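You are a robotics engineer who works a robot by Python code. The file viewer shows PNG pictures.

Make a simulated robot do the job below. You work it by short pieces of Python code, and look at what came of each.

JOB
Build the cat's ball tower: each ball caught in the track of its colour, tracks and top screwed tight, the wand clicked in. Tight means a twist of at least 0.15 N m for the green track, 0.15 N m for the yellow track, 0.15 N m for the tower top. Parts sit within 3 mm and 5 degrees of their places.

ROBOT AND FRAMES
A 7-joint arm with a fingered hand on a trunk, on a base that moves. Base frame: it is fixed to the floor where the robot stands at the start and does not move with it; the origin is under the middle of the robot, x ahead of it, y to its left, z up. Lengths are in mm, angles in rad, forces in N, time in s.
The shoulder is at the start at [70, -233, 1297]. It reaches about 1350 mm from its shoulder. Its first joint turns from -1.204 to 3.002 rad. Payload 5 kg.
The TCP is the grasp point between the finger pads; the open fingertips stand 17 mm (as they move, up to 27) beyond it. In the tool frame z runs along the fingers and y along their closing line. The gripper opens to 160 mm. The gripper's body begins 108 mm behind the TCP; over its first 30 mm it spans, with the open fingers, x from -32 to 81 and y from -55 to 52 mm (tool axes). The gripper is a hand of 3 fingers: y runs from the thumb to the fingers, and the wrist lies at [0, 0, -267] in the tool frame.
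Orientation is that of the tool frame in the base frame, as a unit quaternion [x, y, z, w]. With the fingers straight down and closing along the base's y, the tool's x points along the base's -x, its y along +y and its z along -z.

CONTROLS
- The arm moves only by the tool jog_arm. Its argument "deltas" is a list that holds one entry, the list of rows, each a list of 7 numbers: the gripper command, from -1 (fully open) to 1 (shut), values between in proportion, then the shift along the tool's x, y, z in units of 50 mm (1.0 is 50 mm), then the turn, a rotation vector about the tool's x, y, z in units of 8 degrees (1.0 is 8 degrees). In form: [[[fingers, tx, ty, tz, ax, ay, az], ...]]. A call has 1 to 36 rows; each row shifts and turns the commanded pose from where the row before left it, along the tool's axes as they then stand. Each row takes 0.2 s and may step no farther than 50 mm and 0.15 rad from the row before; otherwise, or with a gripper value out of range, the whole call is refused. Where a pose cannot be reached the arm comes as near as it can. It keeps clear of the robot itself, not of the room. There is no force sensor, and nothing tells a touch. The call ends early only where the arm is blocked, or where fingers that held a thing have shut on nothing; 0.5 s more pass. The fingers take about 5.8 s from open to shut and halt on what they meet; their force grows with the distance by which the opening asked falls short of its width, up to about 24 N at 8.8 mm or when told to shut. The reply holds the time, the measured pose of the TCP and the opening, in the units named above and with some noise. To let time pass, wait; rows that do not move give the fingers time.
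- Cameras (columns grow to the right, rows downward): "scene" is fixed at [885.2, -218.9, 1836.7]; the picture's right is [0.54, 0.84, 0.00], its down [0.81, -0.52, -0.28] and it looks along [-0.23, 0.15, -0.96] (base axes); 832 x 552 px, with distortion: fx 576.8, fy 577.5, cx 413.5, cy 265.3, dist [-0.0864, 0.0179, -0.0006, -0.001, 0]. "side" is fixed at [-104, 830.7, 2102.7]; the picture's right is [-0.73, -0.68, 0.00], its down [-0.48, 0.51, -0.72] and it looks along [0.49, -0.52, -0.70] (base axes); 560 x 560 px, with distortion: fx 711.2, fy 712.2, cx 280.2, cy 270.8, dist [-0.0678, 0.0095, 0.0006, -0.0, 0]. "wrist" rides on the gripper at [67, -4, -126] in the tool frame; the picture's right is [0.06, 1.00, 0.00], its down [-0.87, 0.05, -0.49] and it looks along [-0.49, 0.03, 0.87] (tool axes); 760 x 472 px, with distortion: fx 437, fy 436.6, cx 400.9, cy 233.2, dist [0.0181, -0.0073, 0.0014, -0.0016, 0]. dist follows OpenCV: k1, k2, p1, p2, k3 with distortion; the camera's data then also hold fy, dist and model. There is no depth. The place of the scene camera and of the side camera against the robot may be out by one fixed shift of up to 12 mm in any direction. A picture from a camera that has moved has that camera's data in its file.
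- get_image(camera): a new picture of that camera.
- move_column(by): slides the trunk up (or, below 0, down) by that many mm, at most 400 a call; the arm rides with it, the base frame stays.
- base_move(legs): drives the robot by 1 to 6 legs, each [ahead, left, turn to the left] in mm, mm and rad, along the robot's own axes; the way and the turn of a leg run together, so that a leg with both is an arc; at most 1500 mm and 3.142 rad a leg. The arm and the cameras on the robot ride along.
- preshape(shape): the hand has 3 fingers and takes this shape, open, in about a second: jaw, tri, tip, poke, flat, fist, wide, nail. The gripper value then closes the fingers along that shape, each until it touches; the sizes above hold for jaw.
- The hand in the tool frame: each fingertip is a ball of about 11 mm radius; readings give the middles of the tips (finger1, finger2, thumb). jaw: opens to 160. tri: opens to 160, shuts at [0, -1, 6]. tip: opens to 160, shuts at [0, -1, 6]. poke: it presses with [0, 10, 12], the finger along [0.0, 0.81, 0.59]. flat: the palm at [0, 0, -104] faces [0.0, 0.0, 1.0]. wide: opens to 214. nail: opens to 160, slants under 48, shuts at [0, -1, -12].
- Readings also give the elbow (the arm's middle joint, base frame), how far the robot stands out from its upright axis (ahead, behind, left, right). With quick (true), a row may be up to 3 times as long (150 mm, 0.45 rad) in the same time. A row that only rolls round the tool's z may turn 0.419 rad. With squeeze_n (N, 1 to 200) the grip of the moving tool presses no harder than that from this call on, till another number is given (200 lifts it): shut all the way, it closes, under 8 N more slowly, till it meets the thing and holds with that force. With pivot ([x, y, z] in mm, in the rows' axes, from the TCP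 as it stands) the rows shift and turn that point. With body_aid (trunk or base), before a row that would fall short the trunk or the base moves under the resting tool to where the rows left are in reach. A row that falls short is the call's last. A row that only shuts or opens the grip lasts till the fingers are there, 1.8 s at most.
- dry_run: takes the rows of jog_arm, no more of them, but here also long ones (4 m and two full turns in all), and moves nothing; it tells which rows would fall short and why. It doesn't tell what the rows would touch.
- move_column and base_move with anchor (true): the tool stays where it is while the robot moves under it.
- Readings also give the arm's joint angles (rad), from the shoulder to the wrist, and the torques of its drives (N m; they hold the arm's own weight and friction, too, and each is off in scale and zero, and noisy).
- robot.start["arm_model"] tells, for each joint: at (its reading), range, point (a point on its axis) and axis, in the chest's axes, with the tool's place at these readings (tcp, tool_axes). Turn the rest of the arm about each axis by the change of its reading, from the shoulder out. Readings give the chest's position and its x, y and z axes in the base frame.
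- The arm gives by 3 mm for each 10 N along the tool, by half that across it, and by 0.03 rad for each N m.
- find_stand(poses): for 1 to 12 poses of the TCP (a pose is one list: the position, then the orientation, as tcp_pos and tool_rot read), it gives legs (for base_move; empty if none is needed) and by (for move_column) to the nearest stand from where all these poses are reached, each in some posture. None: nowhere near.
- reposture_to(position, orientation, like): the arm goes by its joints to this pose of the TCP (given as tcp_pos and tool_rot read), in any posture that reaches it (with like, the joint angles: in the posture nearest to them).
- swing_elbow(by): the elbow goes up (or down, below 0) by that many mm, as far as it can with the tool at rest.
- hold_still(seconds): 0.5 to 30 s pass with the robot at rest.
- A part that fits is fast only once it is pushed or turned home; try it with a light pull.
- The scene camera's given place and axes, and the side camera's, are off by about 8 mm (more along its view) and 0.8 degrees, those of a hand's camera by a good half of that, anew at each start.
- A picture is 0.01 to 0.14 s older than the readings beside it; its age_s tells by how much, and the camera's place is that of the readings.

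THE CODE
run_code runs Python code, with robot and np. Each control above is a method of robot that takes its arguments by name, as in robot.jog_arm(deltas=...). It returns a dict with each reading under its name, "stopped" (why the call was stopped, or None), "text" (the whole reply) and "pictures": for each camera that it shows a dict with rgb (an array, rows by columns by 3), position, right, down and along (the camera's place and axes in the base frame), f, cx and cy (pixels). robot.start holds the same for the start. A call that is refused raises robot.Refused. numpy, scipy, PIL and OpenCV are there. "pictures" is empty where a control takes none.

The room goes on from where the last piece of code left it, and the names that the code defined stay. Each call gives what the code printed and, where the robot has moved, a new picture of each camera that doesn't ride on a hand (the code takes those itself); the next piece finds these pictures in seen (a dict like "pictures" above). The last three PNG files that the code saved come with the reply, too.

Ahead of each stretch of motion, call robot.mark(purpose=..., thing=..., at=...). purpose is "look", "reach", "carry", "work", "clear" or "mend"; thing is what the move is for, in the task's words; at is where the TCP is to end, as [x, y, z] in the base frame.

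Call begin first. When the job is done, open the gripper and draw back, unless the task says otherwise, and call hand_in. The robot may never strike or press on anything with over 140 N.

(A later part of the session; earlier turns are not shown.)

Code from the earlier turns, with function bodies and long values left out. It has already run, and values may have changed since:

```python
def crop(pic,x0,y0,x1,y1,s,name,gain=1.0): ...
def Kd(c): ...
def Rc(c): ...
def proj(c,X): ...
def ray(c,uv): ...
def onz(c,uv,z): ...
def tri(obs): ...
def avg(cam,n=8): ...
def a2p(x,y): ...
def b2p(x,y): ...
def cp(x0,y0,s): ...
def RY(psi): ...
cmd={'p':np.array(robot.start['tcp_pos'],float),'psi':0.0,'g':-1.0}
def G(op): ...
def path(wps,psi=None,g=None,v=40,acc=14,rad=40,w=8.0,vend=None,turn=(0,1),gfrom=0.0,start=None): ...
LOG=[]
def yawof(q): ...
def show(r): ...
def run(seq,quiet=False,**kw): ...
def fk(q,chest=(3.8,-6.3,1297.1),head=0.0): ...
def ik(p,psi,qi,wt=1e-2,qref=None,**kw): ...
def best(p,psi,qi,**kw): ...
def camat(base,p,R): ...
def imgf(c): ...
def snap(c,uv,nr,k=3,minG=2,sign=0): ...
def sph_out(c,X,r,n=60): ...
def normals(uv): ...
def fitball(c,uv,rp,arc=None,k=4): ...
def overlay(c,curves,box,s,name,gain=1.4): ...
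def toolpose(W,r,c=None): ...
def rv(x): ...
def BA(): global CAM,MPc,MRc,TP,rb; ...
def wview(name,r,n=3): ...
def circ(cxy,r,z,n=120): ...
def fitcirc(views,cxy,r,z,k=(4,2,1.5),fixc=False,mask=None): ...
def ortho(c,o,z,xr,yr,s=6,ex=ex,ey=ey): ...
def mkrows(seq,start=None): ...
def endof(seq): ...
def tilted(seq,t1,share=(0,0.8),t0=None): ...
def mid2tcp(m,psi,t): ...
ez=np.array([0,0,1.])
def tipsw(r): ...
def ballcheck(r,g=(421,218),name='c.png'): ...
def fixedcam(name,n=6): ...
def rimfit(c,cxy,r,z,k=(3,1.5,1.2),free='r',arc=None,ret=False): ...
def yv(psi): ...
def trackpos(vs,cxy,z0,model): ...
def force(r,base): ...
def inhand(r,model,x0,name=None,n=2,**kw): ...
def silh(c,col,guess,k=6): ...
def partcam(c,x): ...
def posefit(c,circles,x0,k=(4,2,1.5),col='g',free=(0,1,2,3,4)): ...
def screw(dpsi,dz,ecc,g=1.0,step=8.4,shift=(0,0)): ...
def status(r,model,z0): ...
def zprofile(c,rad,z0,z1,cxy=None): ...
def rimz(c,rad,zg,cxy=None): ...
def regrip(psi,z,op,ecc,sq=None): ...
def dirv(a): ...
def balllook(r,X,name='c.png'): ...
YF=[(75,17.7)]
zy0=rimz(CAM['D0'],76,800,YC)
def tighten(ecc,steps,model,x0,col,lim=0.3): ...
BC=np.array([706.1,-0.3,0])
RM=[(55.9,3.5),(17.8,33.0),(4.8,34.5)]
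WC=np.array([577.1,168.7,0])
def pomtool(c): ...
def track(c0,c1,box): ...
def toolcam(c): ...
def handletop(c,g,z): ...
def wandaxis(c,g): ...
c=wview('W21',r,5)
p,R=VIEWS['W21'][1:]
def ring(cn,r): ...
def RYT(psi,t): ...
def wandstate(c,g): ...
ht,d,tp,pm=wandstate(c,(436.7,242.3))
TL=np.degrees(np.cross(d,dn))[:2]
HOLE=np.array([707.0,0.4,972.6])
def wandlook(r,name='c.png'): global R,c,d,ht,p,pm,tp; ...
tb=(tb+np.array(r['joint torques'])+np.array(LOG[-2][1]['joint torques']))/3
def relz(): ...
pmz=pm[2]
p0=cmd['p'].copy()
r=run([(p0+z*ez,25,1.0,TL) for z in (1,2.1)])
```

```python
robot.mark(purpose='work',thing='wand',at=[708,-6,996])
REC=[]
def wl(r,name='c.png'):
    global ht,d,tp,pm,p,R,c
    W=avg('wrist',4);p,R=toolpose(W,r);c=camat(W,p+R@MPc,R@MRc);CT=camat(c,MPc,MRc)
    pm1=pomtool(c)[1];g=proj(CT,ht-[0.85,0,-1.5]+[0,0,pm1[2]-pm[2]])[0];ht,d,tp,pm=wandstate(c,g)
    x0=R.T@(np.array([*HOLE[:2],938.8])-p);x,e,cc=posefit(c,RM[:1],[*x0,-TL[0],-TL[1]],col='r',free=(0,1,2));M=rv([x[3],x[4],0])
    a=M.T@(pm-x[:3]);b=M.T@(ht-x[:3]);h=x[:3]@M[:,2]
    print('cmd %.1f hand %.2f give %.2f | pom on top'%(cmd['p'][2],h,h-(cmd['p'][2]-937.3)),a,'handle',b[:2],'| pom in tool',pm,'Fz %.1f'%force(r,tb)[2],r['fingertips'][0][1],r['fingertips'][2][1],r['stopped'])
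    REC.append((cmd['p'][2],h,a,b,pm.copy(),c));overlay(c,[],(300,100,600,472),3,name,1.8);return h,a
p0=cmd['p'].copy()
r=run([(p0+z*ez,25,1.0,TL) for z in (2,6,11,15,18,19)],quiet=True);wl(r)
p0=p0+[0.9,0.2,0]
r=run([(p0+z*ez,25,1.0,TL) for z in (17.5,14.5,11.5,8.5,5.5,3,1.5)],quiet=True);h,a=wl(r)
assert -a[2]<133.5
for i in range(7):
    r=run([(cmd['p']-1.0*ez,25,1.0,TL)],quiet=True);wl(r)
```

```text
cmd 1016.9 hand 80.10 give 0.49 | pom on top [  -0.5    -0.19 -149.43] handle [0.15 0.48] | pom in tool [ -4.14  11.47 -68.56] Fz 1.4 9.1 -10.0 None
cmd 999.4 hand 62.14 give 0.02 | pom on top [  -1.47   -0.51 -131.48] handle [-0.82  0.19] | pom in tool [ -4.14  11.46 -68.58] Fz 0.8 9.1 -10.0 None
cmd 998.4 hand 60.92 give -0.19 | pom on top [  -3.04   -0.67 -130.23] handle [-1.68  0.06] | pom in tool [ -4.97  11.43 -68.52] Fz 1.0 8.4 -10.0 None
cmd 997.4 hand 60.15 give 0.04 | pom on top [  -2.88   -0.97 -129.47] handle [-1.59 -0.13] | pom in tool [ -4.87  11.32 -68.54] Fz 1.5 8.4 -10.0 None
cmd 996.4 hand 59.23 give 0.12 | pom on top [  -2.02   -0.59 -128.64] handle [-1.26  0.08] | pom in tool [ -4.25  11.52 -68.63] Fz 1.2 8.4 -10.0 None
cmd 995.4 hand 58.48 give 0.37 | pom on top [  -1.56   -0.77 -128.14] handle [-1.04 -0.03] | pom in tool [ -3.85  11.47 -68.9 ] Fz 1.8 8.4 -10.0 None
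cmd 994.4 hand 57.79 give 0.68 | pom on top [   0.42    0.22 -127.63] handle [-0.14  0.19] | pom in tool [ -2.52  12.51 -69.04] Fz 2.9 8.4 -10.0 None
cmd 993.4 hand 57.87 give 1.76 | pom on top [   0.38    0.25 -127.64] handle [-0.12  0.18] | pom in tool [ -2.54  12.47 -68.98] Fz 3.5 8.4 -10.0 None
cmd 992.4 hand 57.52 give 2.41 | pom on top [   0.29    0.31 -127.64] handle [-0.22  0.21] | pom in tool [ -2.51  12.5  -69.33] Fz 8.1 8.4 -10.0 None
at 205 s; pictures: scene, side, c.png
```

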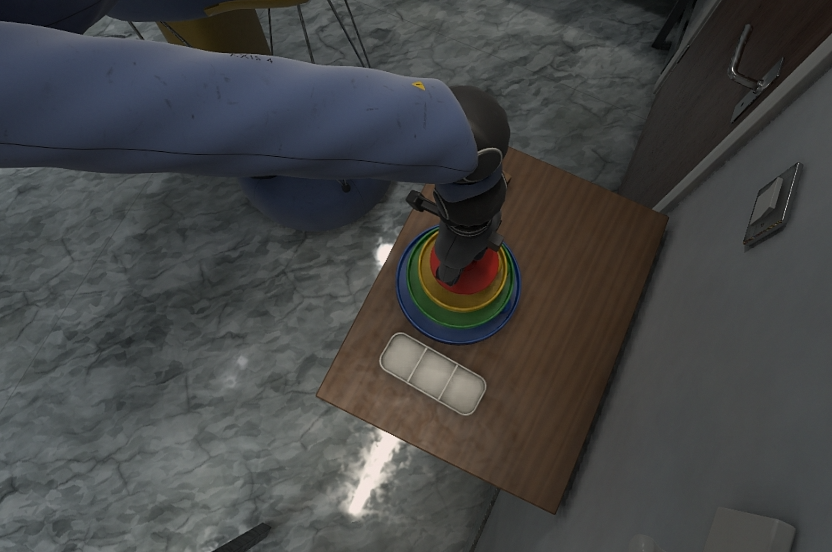

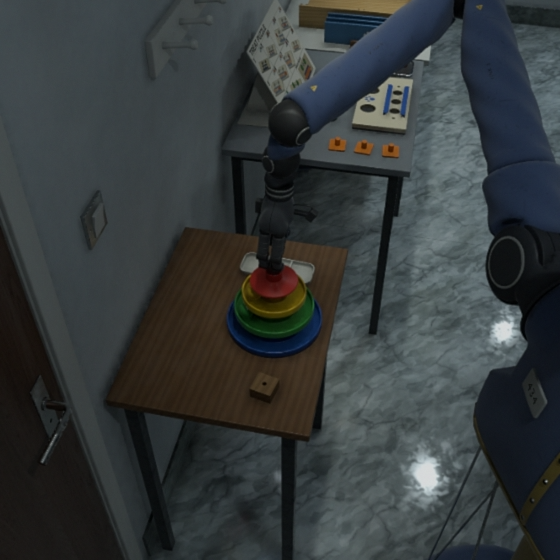

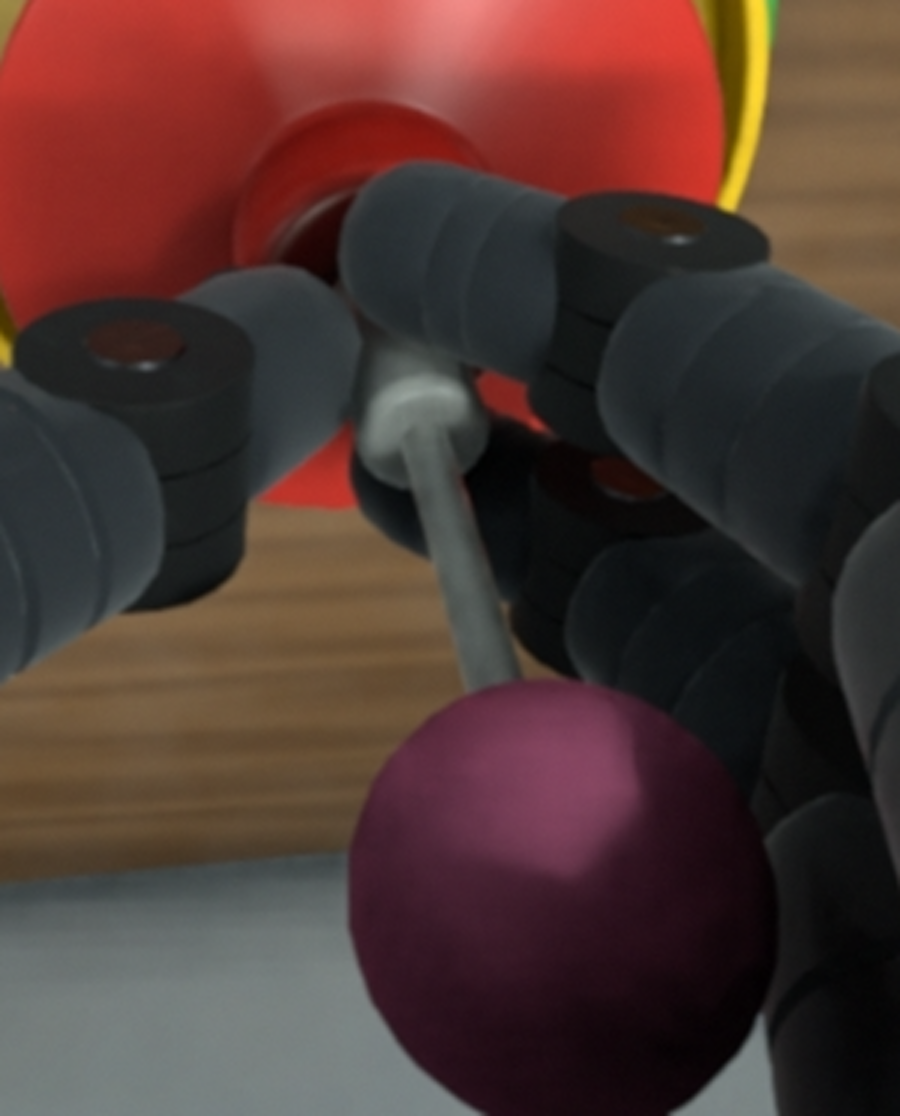

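```python
p0=cmd['p'].copy()
r=run([(p0-z*ez,25,1.0,TL) for z in (1.5,3,4.2)],quiet=True);wl(r)
p0=cmd['p'].copy()
r=run([(p0+z*ez+np.array([-0.5,-0.1,0])*z/5,25,1.0,TL) for z in (2,4,5)],quiet=True);wl(r)
```

```text
cmd 988.2 hand 56.10 give 5.18 | pom on top [   0.17    0.44 -127.63] handle [-0.22  0.28] | pom in tool [ -2.55  13.01 -70.71] Fz 15.2 8.4 -9.2 None
cmd 993.2 hand 56.61 give 0.70 | pom on top [   0.33    0.29 -127.49] handle [-0.15  0.24] | pom in tool [ -2.42  13.09 -70.05] Fz 7.7 8.4 -8.5 None
at 207 s; pictures: scene, side, c.png
```

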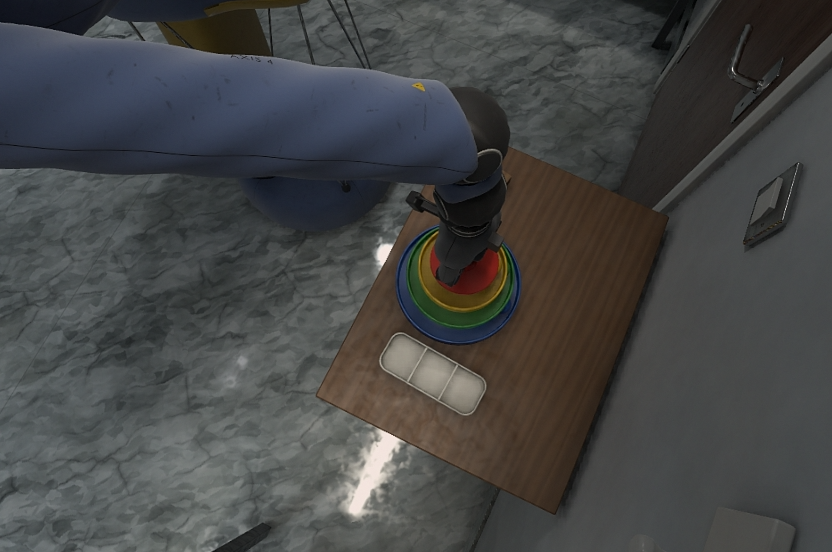

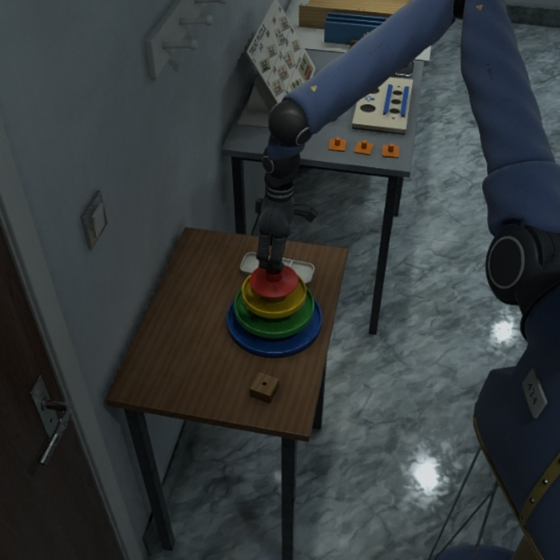

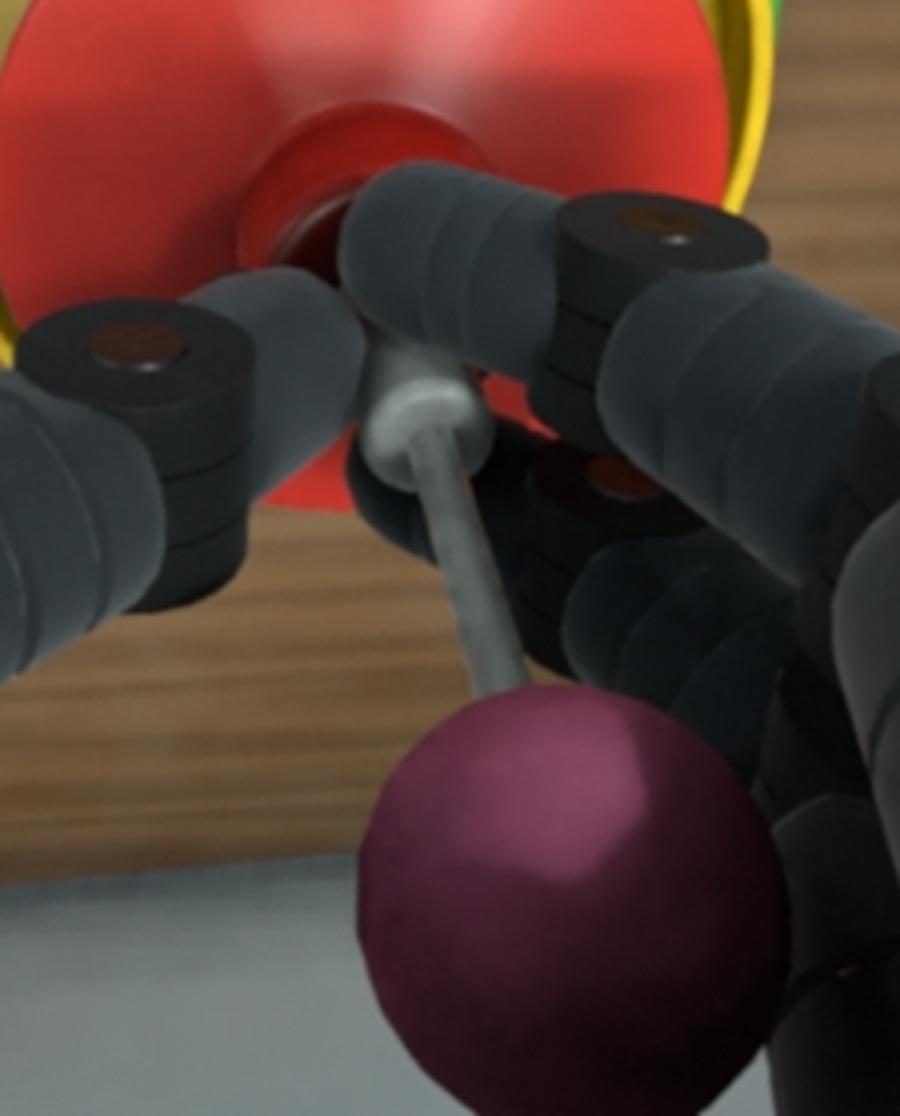

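```python
for i in range(4):
    r=run([(cmd['p']+0.55*ez,25,1.0,TL)],quiet=True);h,a=wl(r);print('     ',r['joint torques'])
    if h-(cmd['p'][2]-937.3)<-0.45 or -a[2]>128.0: break
```

```text
cmd 993.8 hand 56.98 give 0.51 | pom on top [   0.45    0.28 -127.54] handle [-0.12  0.19] | pom in tool [ -2.33  12.76 -69.76] Fz 2.9 8.4 -9.1 None
      [10.02, 35.0, 15.1, -6.28, 0.85, 0.04, -0.02]
cmd 994.3 hand 57.01 give -0.00 | pom on top [   0.56    0.13 -127.55] handle [-0.06  0.11] | pom in tool [ -2.27  12.84 -69.73] Fz 1.9 8.4 -9.1 None
      [9.96, 35.63, 15.11, -6.31, 0.35, -0.02, -0.1]
cmd 994.9 hand 57.06 give -0.51 | pom on top [   0.53    0.26 -127.53] handle [-0.1   0.19] | pom in tool [ -2.3   12.58 -69.68] Fz 4.3 8.4 -9.1 None
      [8.49, 35.1, 14.83, -4.11, 1.15, 0.3, 0.16]
at 208 s; pictures: scene, side, c.png
```

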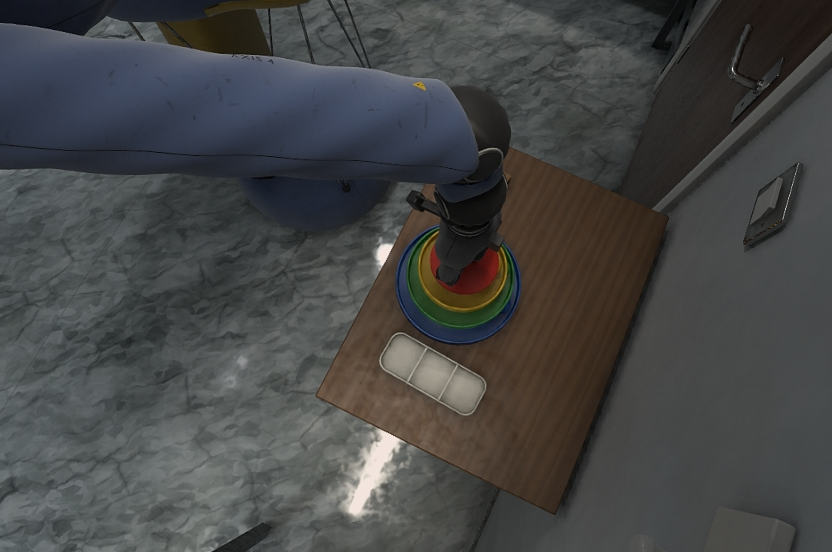

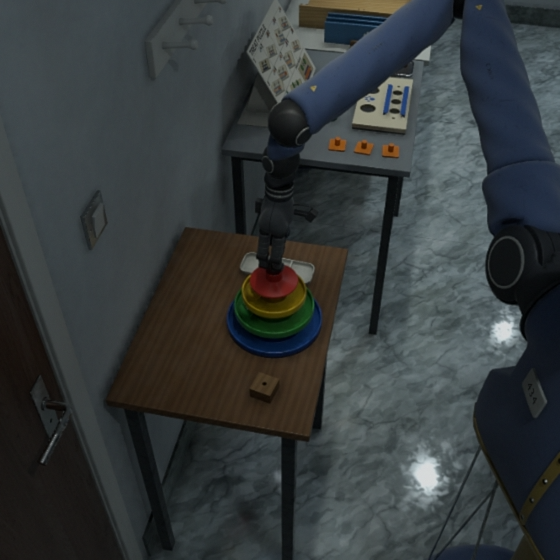

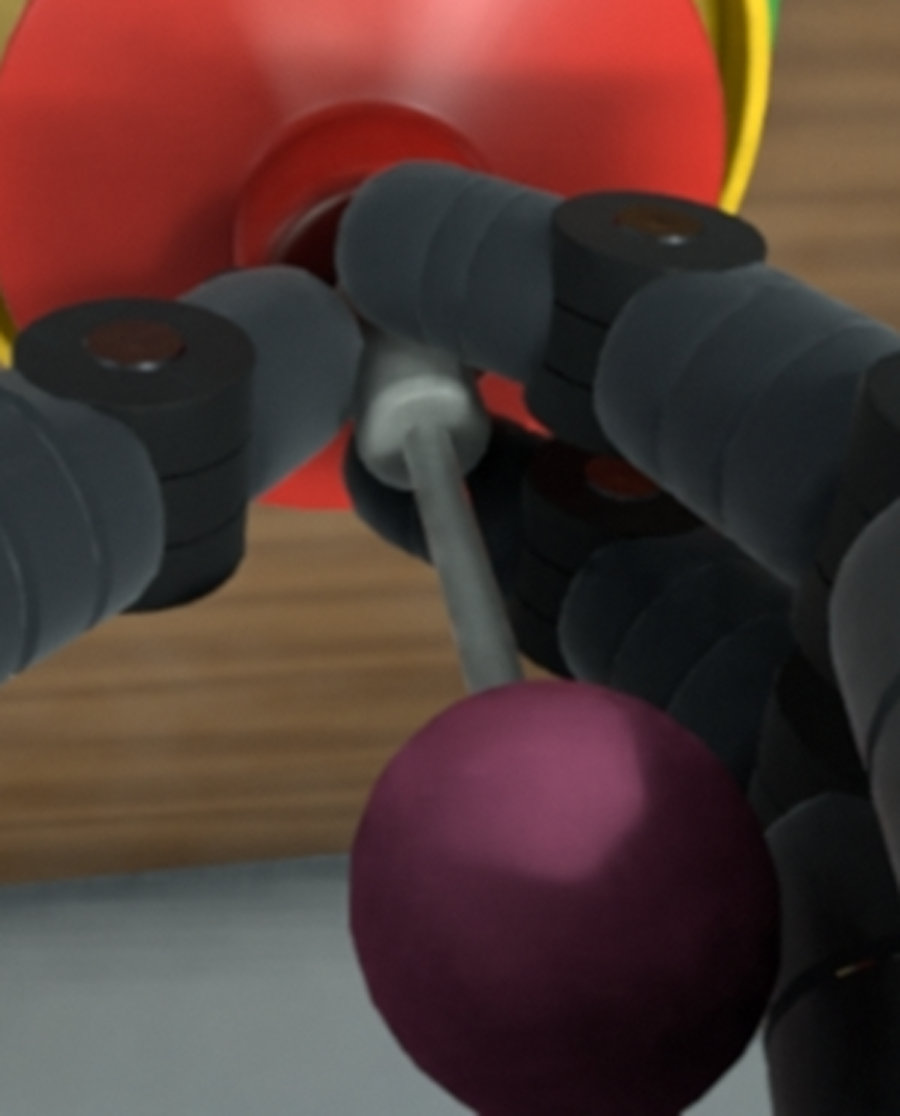

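```python
r=run([(cmd['p']+0.55*ez-0.3*yv(25),25,1.0,TL)],quiet=True);h,a=wl(r);print('     ',r['joint torques'],force(r,tb))
for l in LOG[-22:]: print(l[0]['p'],l[1]['joint torques'],force(l[1],tb),l[1]['chest position'])
```

```text
cmd 995.4 hand 57.10 give -1.01 | pom on top [   0.58    0.13 -127.56] handle [-0.05  0.12] | pom in tool [ -2.29  12.71 -69.66] Fz 1.9 8.4 -9.1 None
      [10.28, 35.44, 14.72, -5.19, 0.31, 0.26, 0.0] [ 0.06 -1.22  1.85 -0.  ]
[708.01  -4.37 998.61] [9.86, 36.21, 14.49, -6.18, -0.06, 0.15, 0.05] [-0.44 -0.07  1.29  0.05] [-64.9, 4.5, 1295.7]
[708.01  -4.37 996.61] [8.98, 36.33, 14.08, -5.16, -0.03, 0.26, -0.04] [ 0.12 -0.11  2.21 -0.05] [-65.0, 4.5, 1295.8]
[708.01  -4.37 994.61] [8.93, 36.68, 12.83, -5.8, -0.37, 0.31, -0.01] [ 0.12  0.93  2.64 -0.01] [-65.1, 4.7, 1295.7]
[708.01  -4.37 992.61] [7.32, 34.95, 12.23, -5.01, -0.06, 0.33, -0.13] [ 0.09 -0.18  6.46 -0.13] [-65.7, 4.3, 1296.9]
[708.01  -4.37 990.61] [6.35, 31.87, 10.6, -3.7, 0.2, 0.91, 0.03] [ 1.98 -1.67 11.05  0.03] [-66.0, 4.0, 1297.0]
[708.01  -4.37 995.81] [8.1, 36.13, 14.28, -4.55, 0.34, 0.67, -0.02] [ 1.39 -1.21  2.42 -0.02] [-64.9, 4.7, 1296.1]
[708.01  -4.37 997.91] [9.45, 35.82, 14.32, -5.59, 0.13, 0.33, 0.04] [ 0.17 -0.68  2.05  0.04] [-64.9, 4.6, 1296.6]
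[ 708.01   -4.37 1016.91] [8.82, 36.17, 14.78, -6.02, 0.15, 0.43, 0.0] [ 0.31 -0.65  1.38 -0.  ] [-64.7, 4.6, 1297.1]
[708.91  -4.17 999.41] [11.15, 37.28, 13.82, -5.55, 0.14, 0.02, 0.04] [-0.66 -0.32  0.75  0.04] [-64.6, 4.6, 1297.1]
[708.91  -4.17 998.41] [10.77, 36.22, 14.78, -6.78, 0.35, -0.01, 0.02] [-1.26 -1.05  1.04  0.02] [-64.7, 4.5, 1297.1]
[708.91  -4.17 997.41] [10.06, 36.7, 14.49, -5.46, 0.43, 0.07, -0.08] [-0.68 -1.16  1.55 -0.09] [-64.7, 4.5, 1297.1]
[708.91  -4.17 996.41] [10.6, 36.29, 14.17, -5.61, 0.24, 0.27, -0.17] [-0.1  -0.67  1.23 -0.17] [-64.7, 4.5, 1297.1]
[708.91  -4.17 995.41] [9.82, 36.31, 14.5, -5.88, 0.21, 0.05, -0.04] [-0.79 -0.68  1.79 -0.04] [-64.9, 4.9, 1297.0]
[708.91  -4.17 994.41] [8.99, 36.01, 14.19, -6.56, 0.29, 0.06, -0.11] [-1.15 -0.84  2.91 -0.11] [-65.2, 4.8, 1297.0]
[708.91  -4.17 993.41] [8.76, 36.81, 13.31, -5.8, 0.31, 0.0, -0.03] [-1.08 -0.77  3.55 -0.03] [-65.2, 4.8, 1297.0]
[708.91  -4.17 992.41] [7.41, 33.66, 13.36, -6.52, 0.66, -0.22, 0.1] [-2.26 -2.38  8.12  0.1 ] [-64.5, 4.3, 1296.1]
[708.91  -4.17 988.21] [5.56, 31.03, 10.13, -4.48, 0.93, 0.15, 0.11] [-0.95 -3.65 15.19  0.11] [-66.2, 3.7, 1296.5]
[708.41  -4.27 993.21] [7.17, 34.27, 12.86, -5.06, 0.19, -0.08, -0.01] [-1.2  -1.06  7.68 -0.02] [-65.6, 4.4, 1296.7]
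[708.41  -4.27 993.76] [10.02, 35.0, 15.1, -6.28, 0.85, 0.04, -0.02] [-1.23 -2.62  2.92 -0.02] [-65.3, 4.3, 1296.8]
[708.41  -4.27 994.31] [9.96, 35.63, 15.11, -6.31, 0.35, -0.02, -0.1] [-1.22 -1.14  1.91 -0.1 ] [-65.1, 4.3, 1296.8]
[708.41  -4.27 994.86] [8.49, 35.1, 14.83, -4.11, 1.15, 0.3, 0.16] [ 0.19 -3.67  4.34  0.15] [-65.1, 4.2, 1296.8]
[708.54  -4.54 995.41] [10.28, 35.44, 14.72, -5.19, 0.31, 0.26, 0.0] [ 0.06 -1.22  1.85 -0.  ] [-63.5, 4.8, 1296.9]
at 208 s; pictures: scene, side, c.png
```

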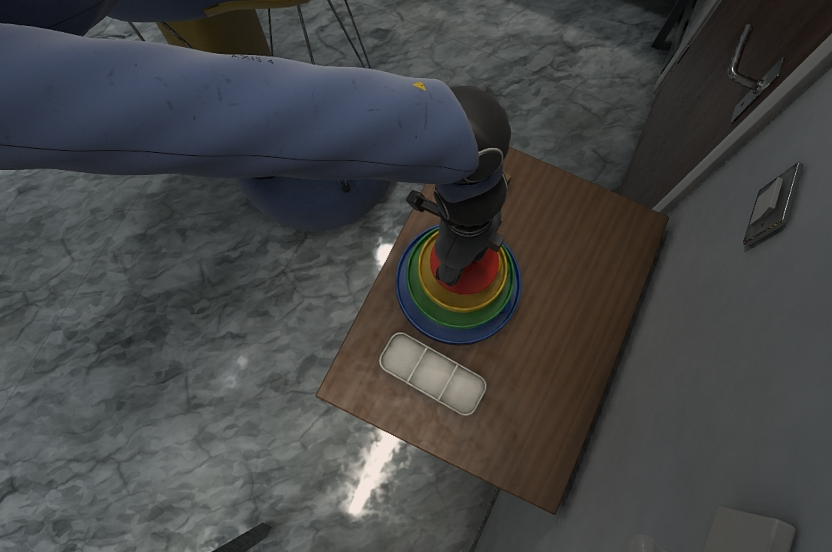

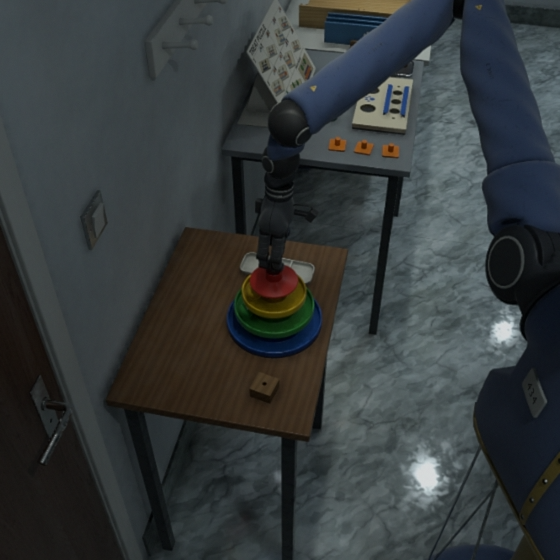

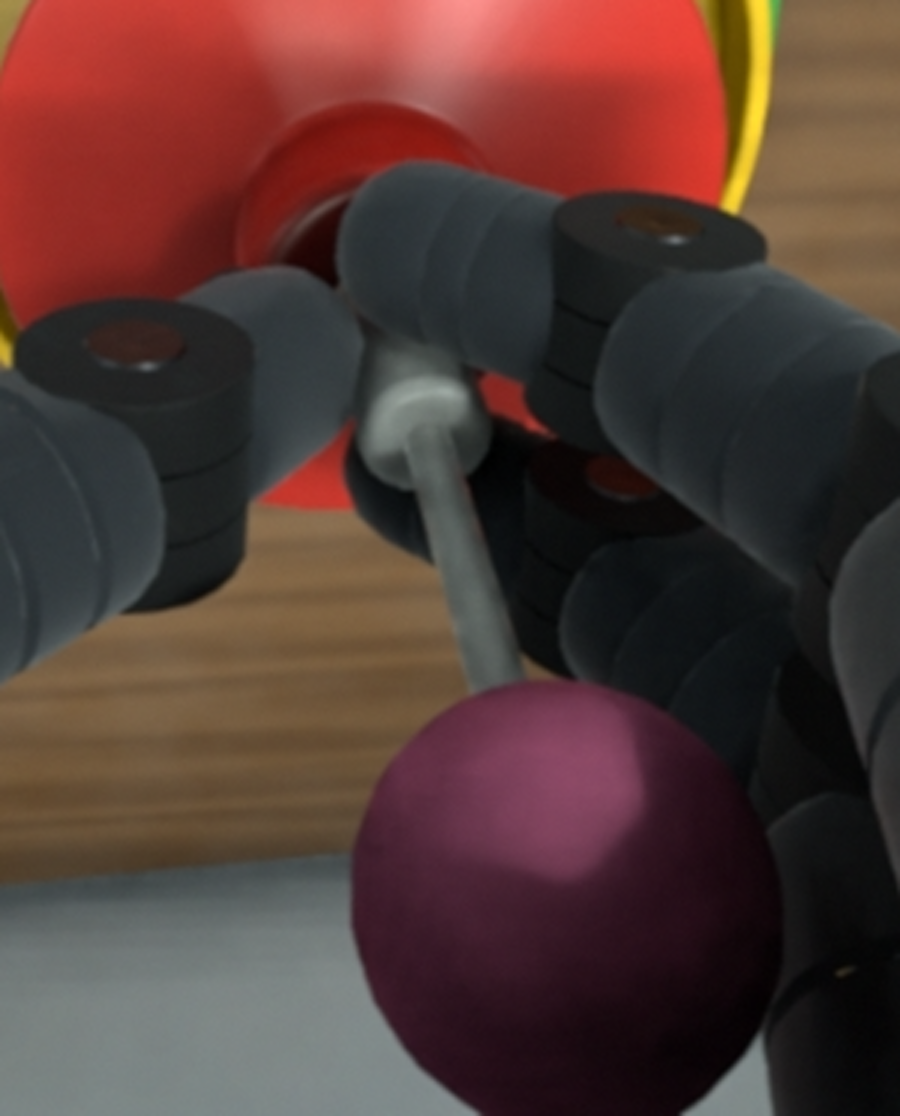

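```python
for i in range(3):
    r=run([(cmd['p']+0.6*ez,25,1.0,TL)],quiet=True);h,a=wl(r);print('     ',r['joint angles'],r['joint torques'],force(r,tb))
    if force(r,tb)[2]<-0.8 or -a[2]>128.0: break
```

```text
cmd 996.0 hand 57.01 give -1.70 | pom on top [   0.59    0.15 -127.46] handle [-0.04  0.14] | pom in tool [ -2.36  12.45 -69.66] Fz -2.3 8.4 -9.1 None
      [0.335, 2.105, -0.677, 2.215, -0.96, 0.243, 1.011] [10.64, 36.9, 16.52, -4.09, 0.44, 0.68, 0.01] [ 1.87 -1.48 -2.26 -0.  ]
at 209 s; pictures: scene, side, c.png
```

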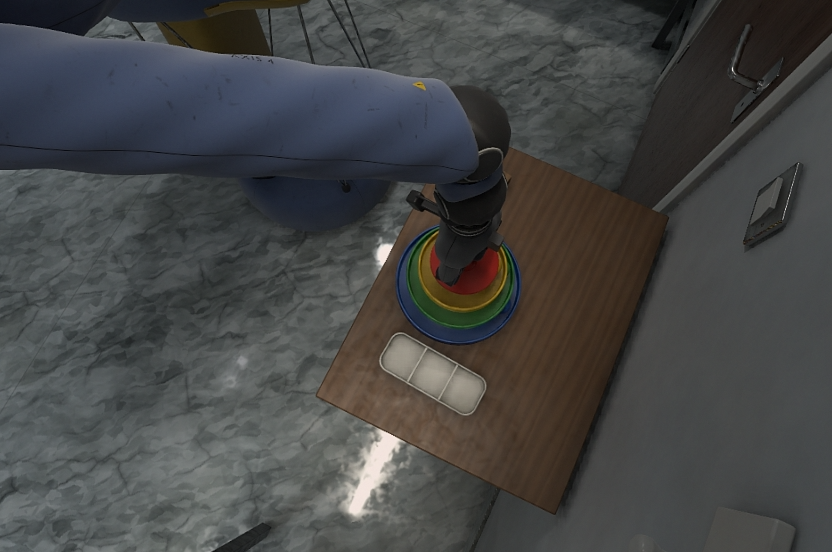

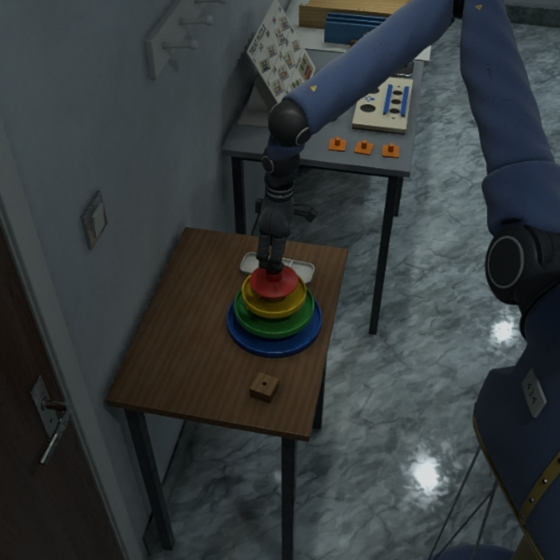

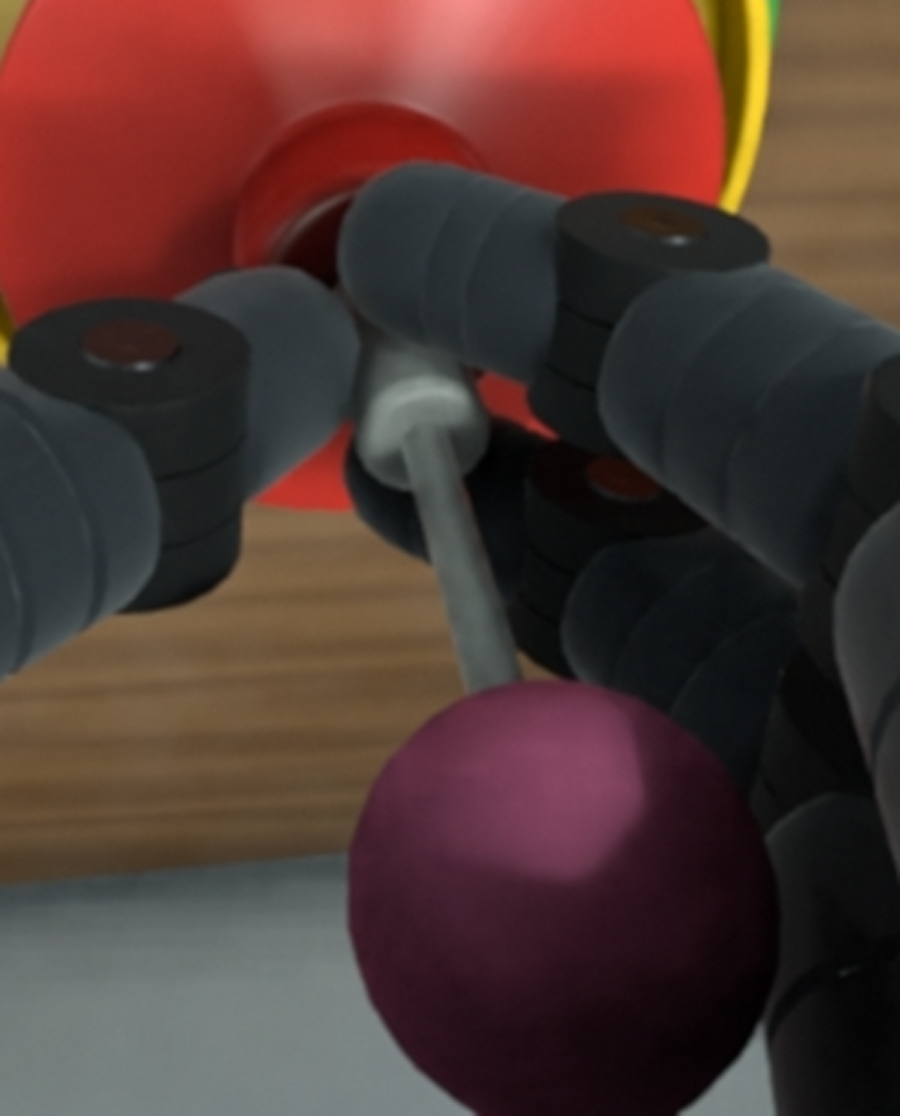

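```python
p0=cmd['p']-2.6*ez
robot.mark(purpose='clear',thing='wand',at=[708,-6,1130])
r=run([(p0+1.2*ez,25,1.0,TL),(p0,25,1.0,TL),(p0,25,1.0,TL),(p0,25,G(48),TL)]);h,a=wl(r,'b.png')
x0=R.T@(np.array([*HOLE[:2],938.8])-p);x,e,cc=posefit(c,RM[:1],[*x0,-TL[0],-TL[1]],col='r',free=(0,1,2))
overlay(c,[proj(cc,circ((0,0),7.5,34.5,40)),proj(cc,circ((0,0),17.8,33,60))],(370,130,490,280),8,'c.png',2)
overlay(CAM['W16'],[proj(CAM['W16'],circ(WC,7.5,828,40))],(370,130,490,280),8,'a.png',2)
```

```text
t 210.7 stop None tcp [708.1, -6.3, 992.9] cmd [708.5  -4.5 993.4] 25 ypr [25.67  0.21  4.54] gap 49.0
   tips [[14.9, 35.1, 6.0], [-15.4, 34.8, 6.6], [0.1, -35.9, 4.8]] q [0.335, 2.103, -0.682, 2.215, -0.958, 0.239, 1.007] tau [8.88, 37.38, 14.36, -5.74, 0.07, 0.07, -0.01]
cmd 993.4 hand 54.96 give -1.16 | pom on top [   0.4     0.25 -127.4 ] handle [0.13 0.27] | pom in tool [ -2.82  12.62 -71.64] Fz 1.4 35.1 -35.9 None
at 211 s; pictures: scene, side, b.png, c.png, a.png
```

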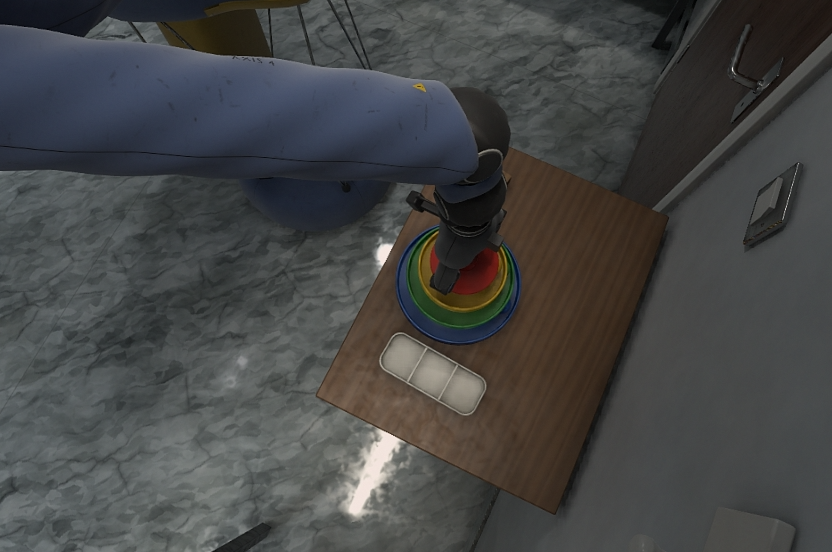

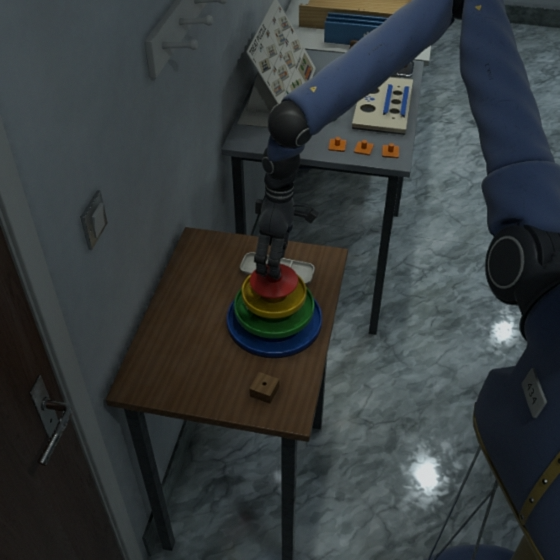

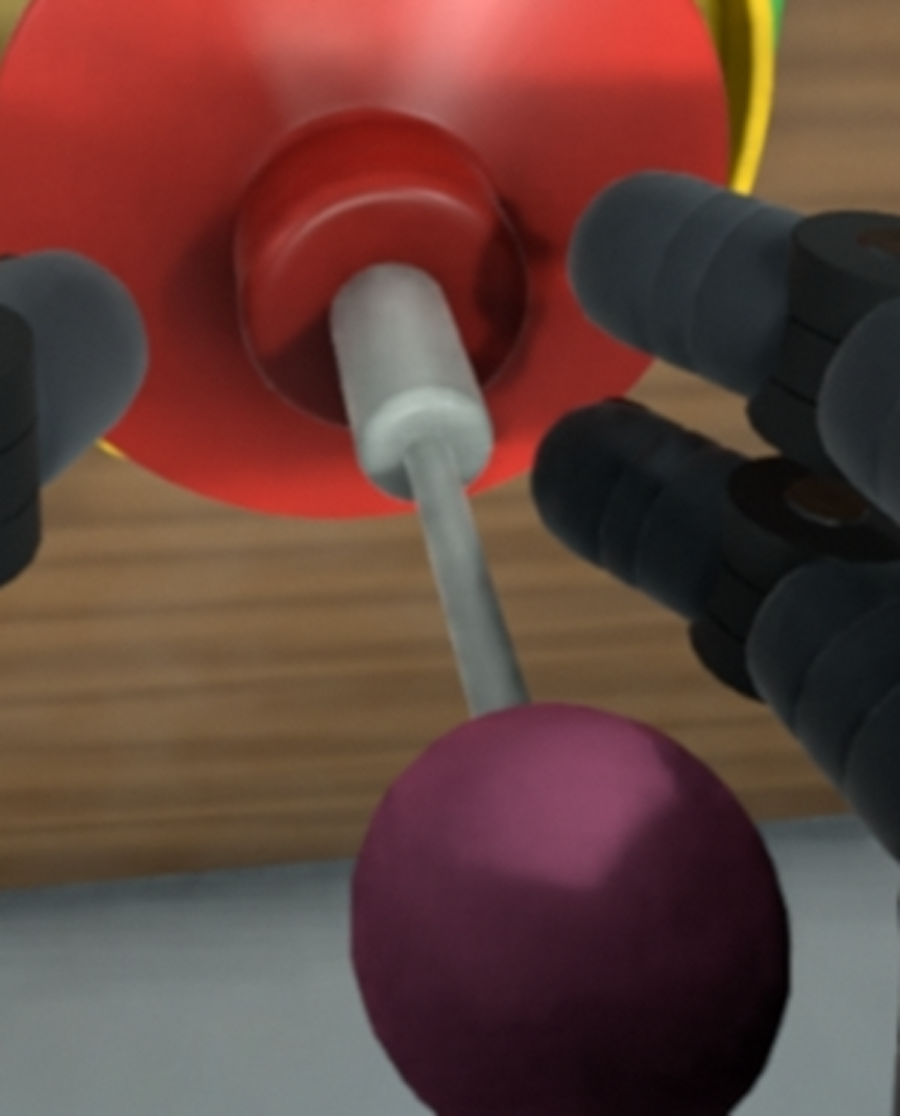

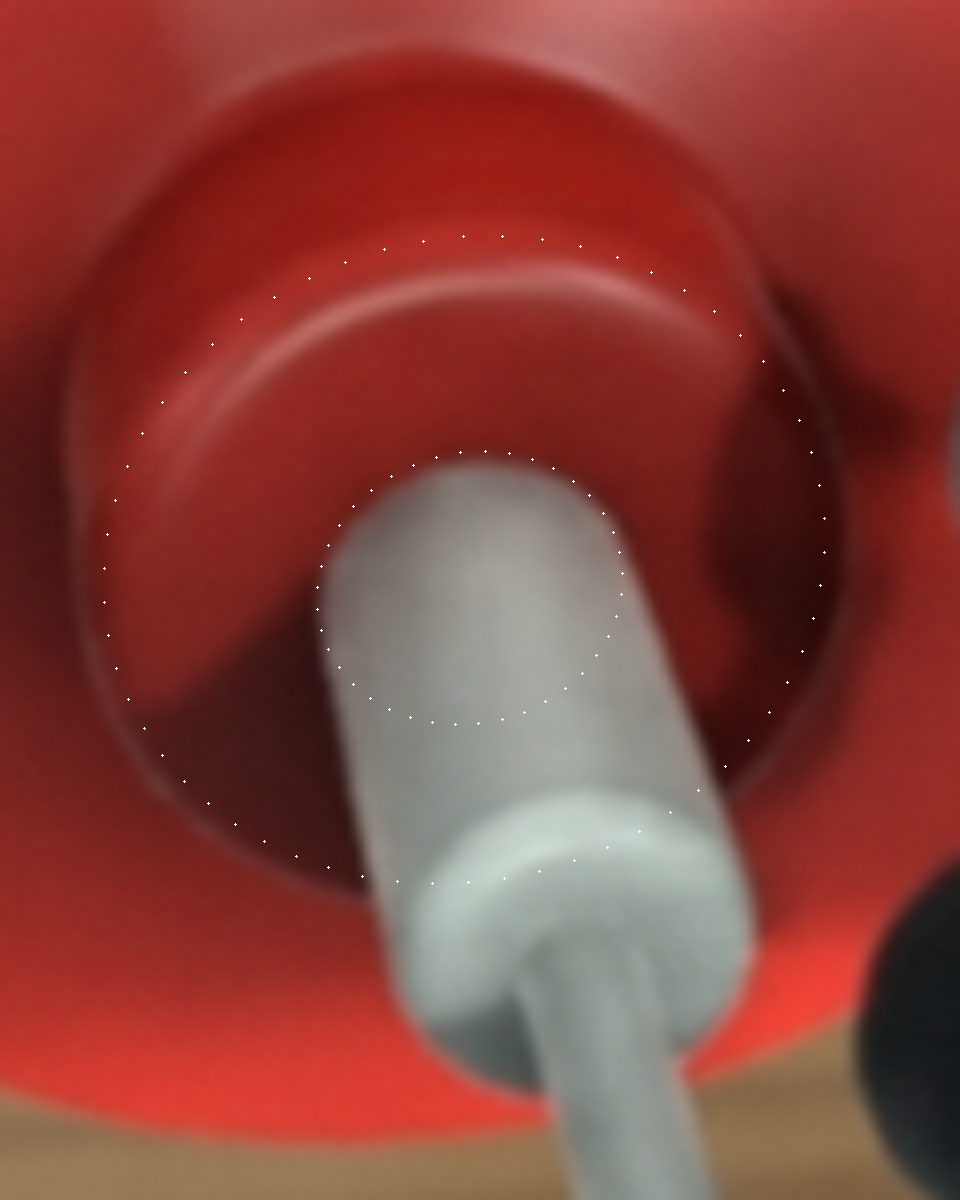

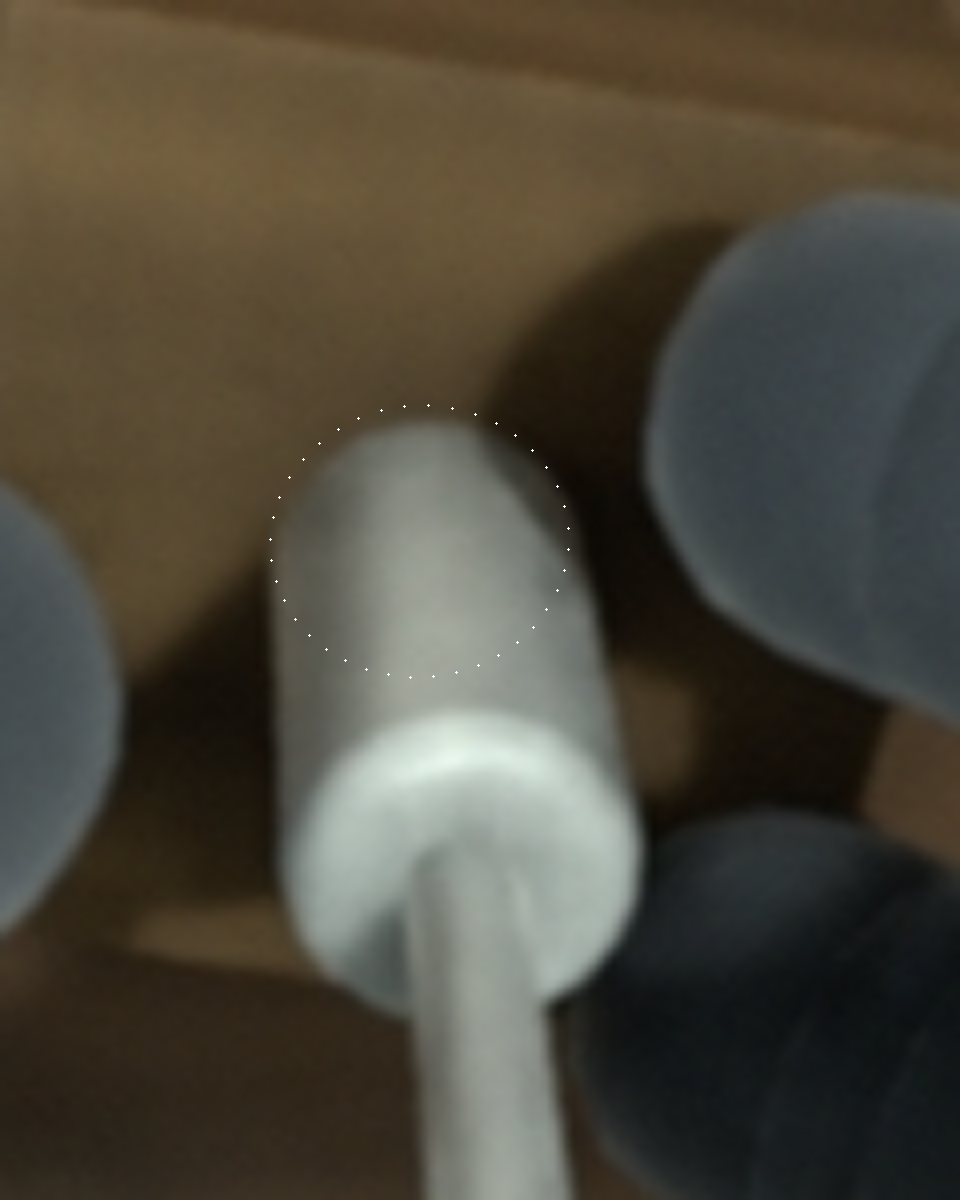

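```python
robot.mark(purpose='work',thing='wand',at=[707,-4,998])
p0=cmd['p']+2.6*yv(25)+RY(25).apply([-0.4,0,0])
r=run([((p0+cmd['p'])/2,25,G(14),TL),(p0,25,G(14),TL),(p0,25,G(14),TL)]);
r=run([(p0,25,1.0,TL)],squeeze_n=1.2);wl(r)
```

```text
t 211.8 stop None tcp [709.0, -4.3, 994.7] cmd [707.8  -2.  993.4] 25 ypr [25.67  0.21  4.54] gap 19.6
   tips [[15.2, 18.8, 5.3], [-14.6, 19.2, 6.2], [-0.2, -19.5, 4.7]] q [0.332, 2.101, -0.675, 2.215, -0.962, 0.239, 1.011] tau [10.2, 37.29, 14.19, -5.84, 0.08, 0.3, -0.07]
t 213.0 stop None tcp [709.0, -4.3, 994.3] cmd [707.8  -2.  993.4] 25 ypr [25.67  0.21  4.54] gap 2.9
   tips [[14.5, 10.8, 6.7], [-15.0, 11.3, 5.5], [0.1, -13.9, 6.0]] q [0.332, 2.1, -0.675, 2.215, -0.962, 0.239, 1.011] tau [10.91, 38.11, 14.57, -6.64, 0.05, 0.13, 0.06]
cmd 993.4 hand 55.28 give -0.83 | pom on top [   0.49    0.15 -127.35] handle [-0.24  1.36] | pom in tool [ -2.19  10.5  -71.45] Fz -1.2 10.8 -13.9 None
at 213 s; pictures: scene, side, c.png
```

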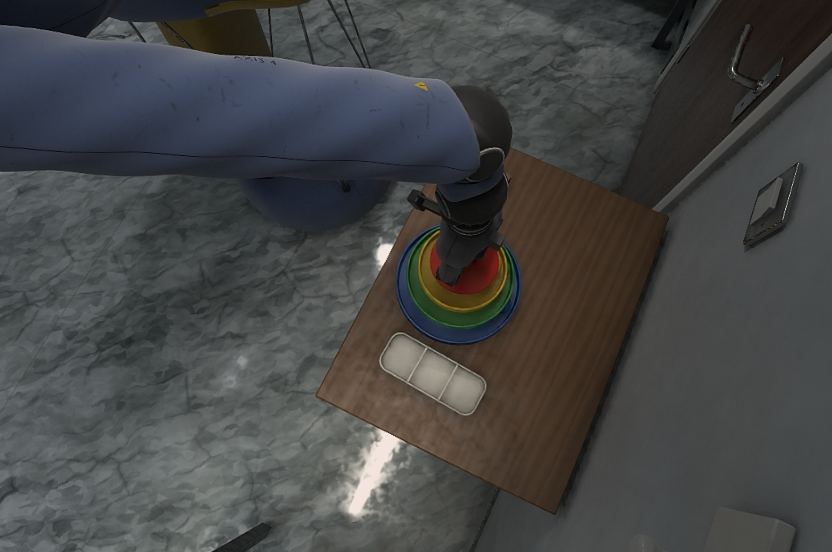

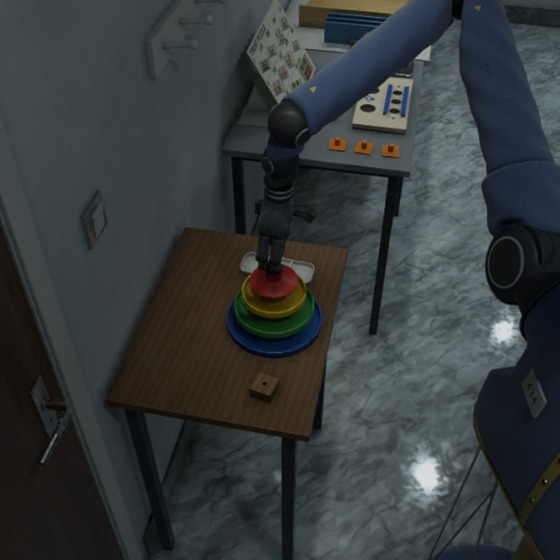

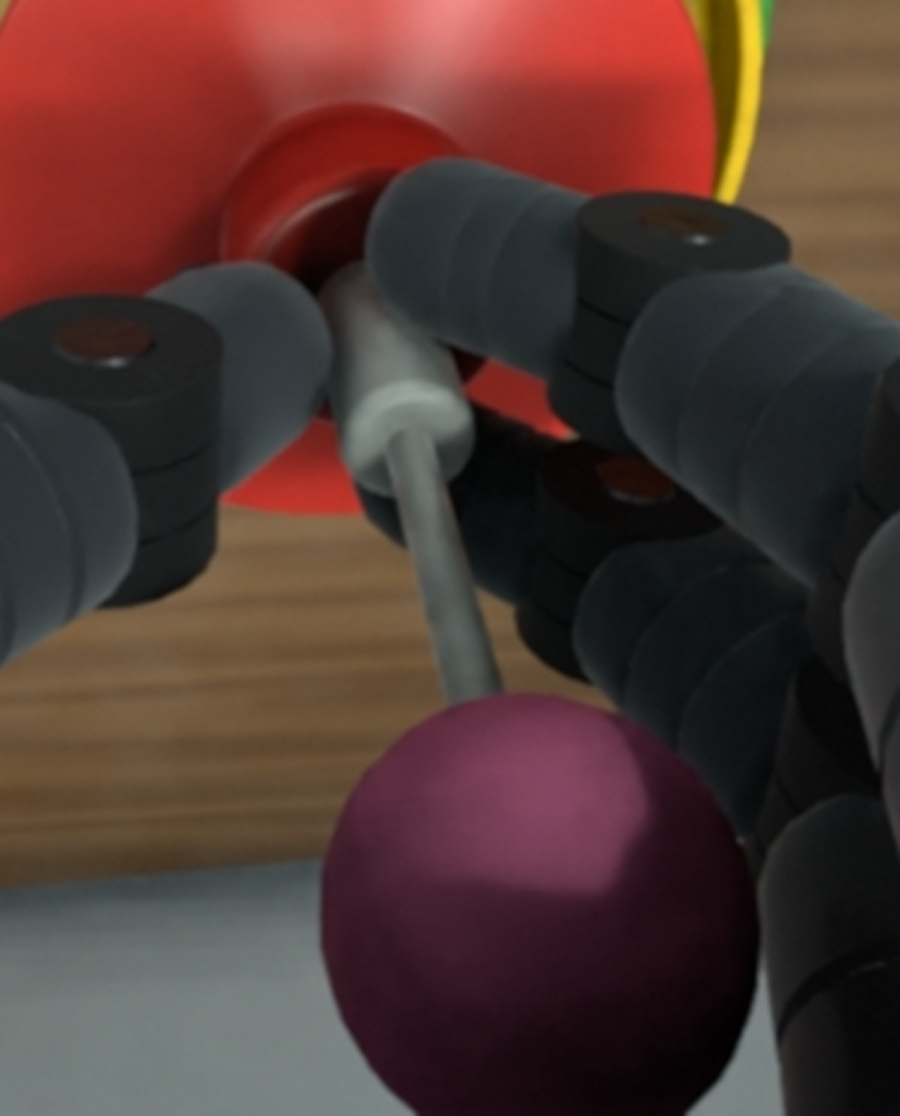

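```python
p0=cmd['p'].copy()
r=run([(p0+z*ez,25,1.0,TL) for z in (0.7,1.4,2)]);h,a=wl(r,'b.png')
if -a[2]<128:
    r=run([(p0+z*ez,25,1.0,TL) for z in (2.7,3.4,4)]);h,a=wl(r)
```

```text
t 214.0 stop None tcp [708.4, -3.1, 995.9] cmd [707.8  -2.  995.4] 25 ypr [25.67  0.21  4.54] gap 3.4
   tips [[14.5, 10.8, 6.7], [-15.0, 11.3, 5.5], [0.1, -13.9, 6.0]] q [0.332, 2.101, -0.672, 2.217, -0.963, 0.241, 1.012] tau [11.89, 38.27, 14.71, -7.67, 0.32, 0.27, 0.02]
cmd 995.4 hand 56.74 give -1.37 | pom on top [   0.46    0.11 -127.44] handle [-0.07  0.25] | pom in tool [ -2.05  10.13 -70.1 ] Fz -2.4 10.8 -13.9 None
t 214.7 stop None tcp [708.2, -4.7, 996.8] cmd [707.8  -2.  997.4] 25 ypr [25.67  0.21  4.54] gap 3.4
   tips [[15.5, 12.3, 6.1], [-15.0, 11.3, 5.5], [0.1, -13.9, 6.0]] q [0.333, 2.105, -0.672, 2.215, -0.963, 0.244, 1.012] tau [11.85, 39.06, 14.98, -6.15, 0.27, 0.1, 0.09]
cmd 997.4 hand 58.58 give -1.54 | pom on top [   0.58    0.11 -127.63] handle [0.06 0.16] | pom in tool [ -1.9   10.18 -68.45] Fz -2.8 12.3 -13.9 None
at 215 s; pictures: scene, side, b.png, c.png
```

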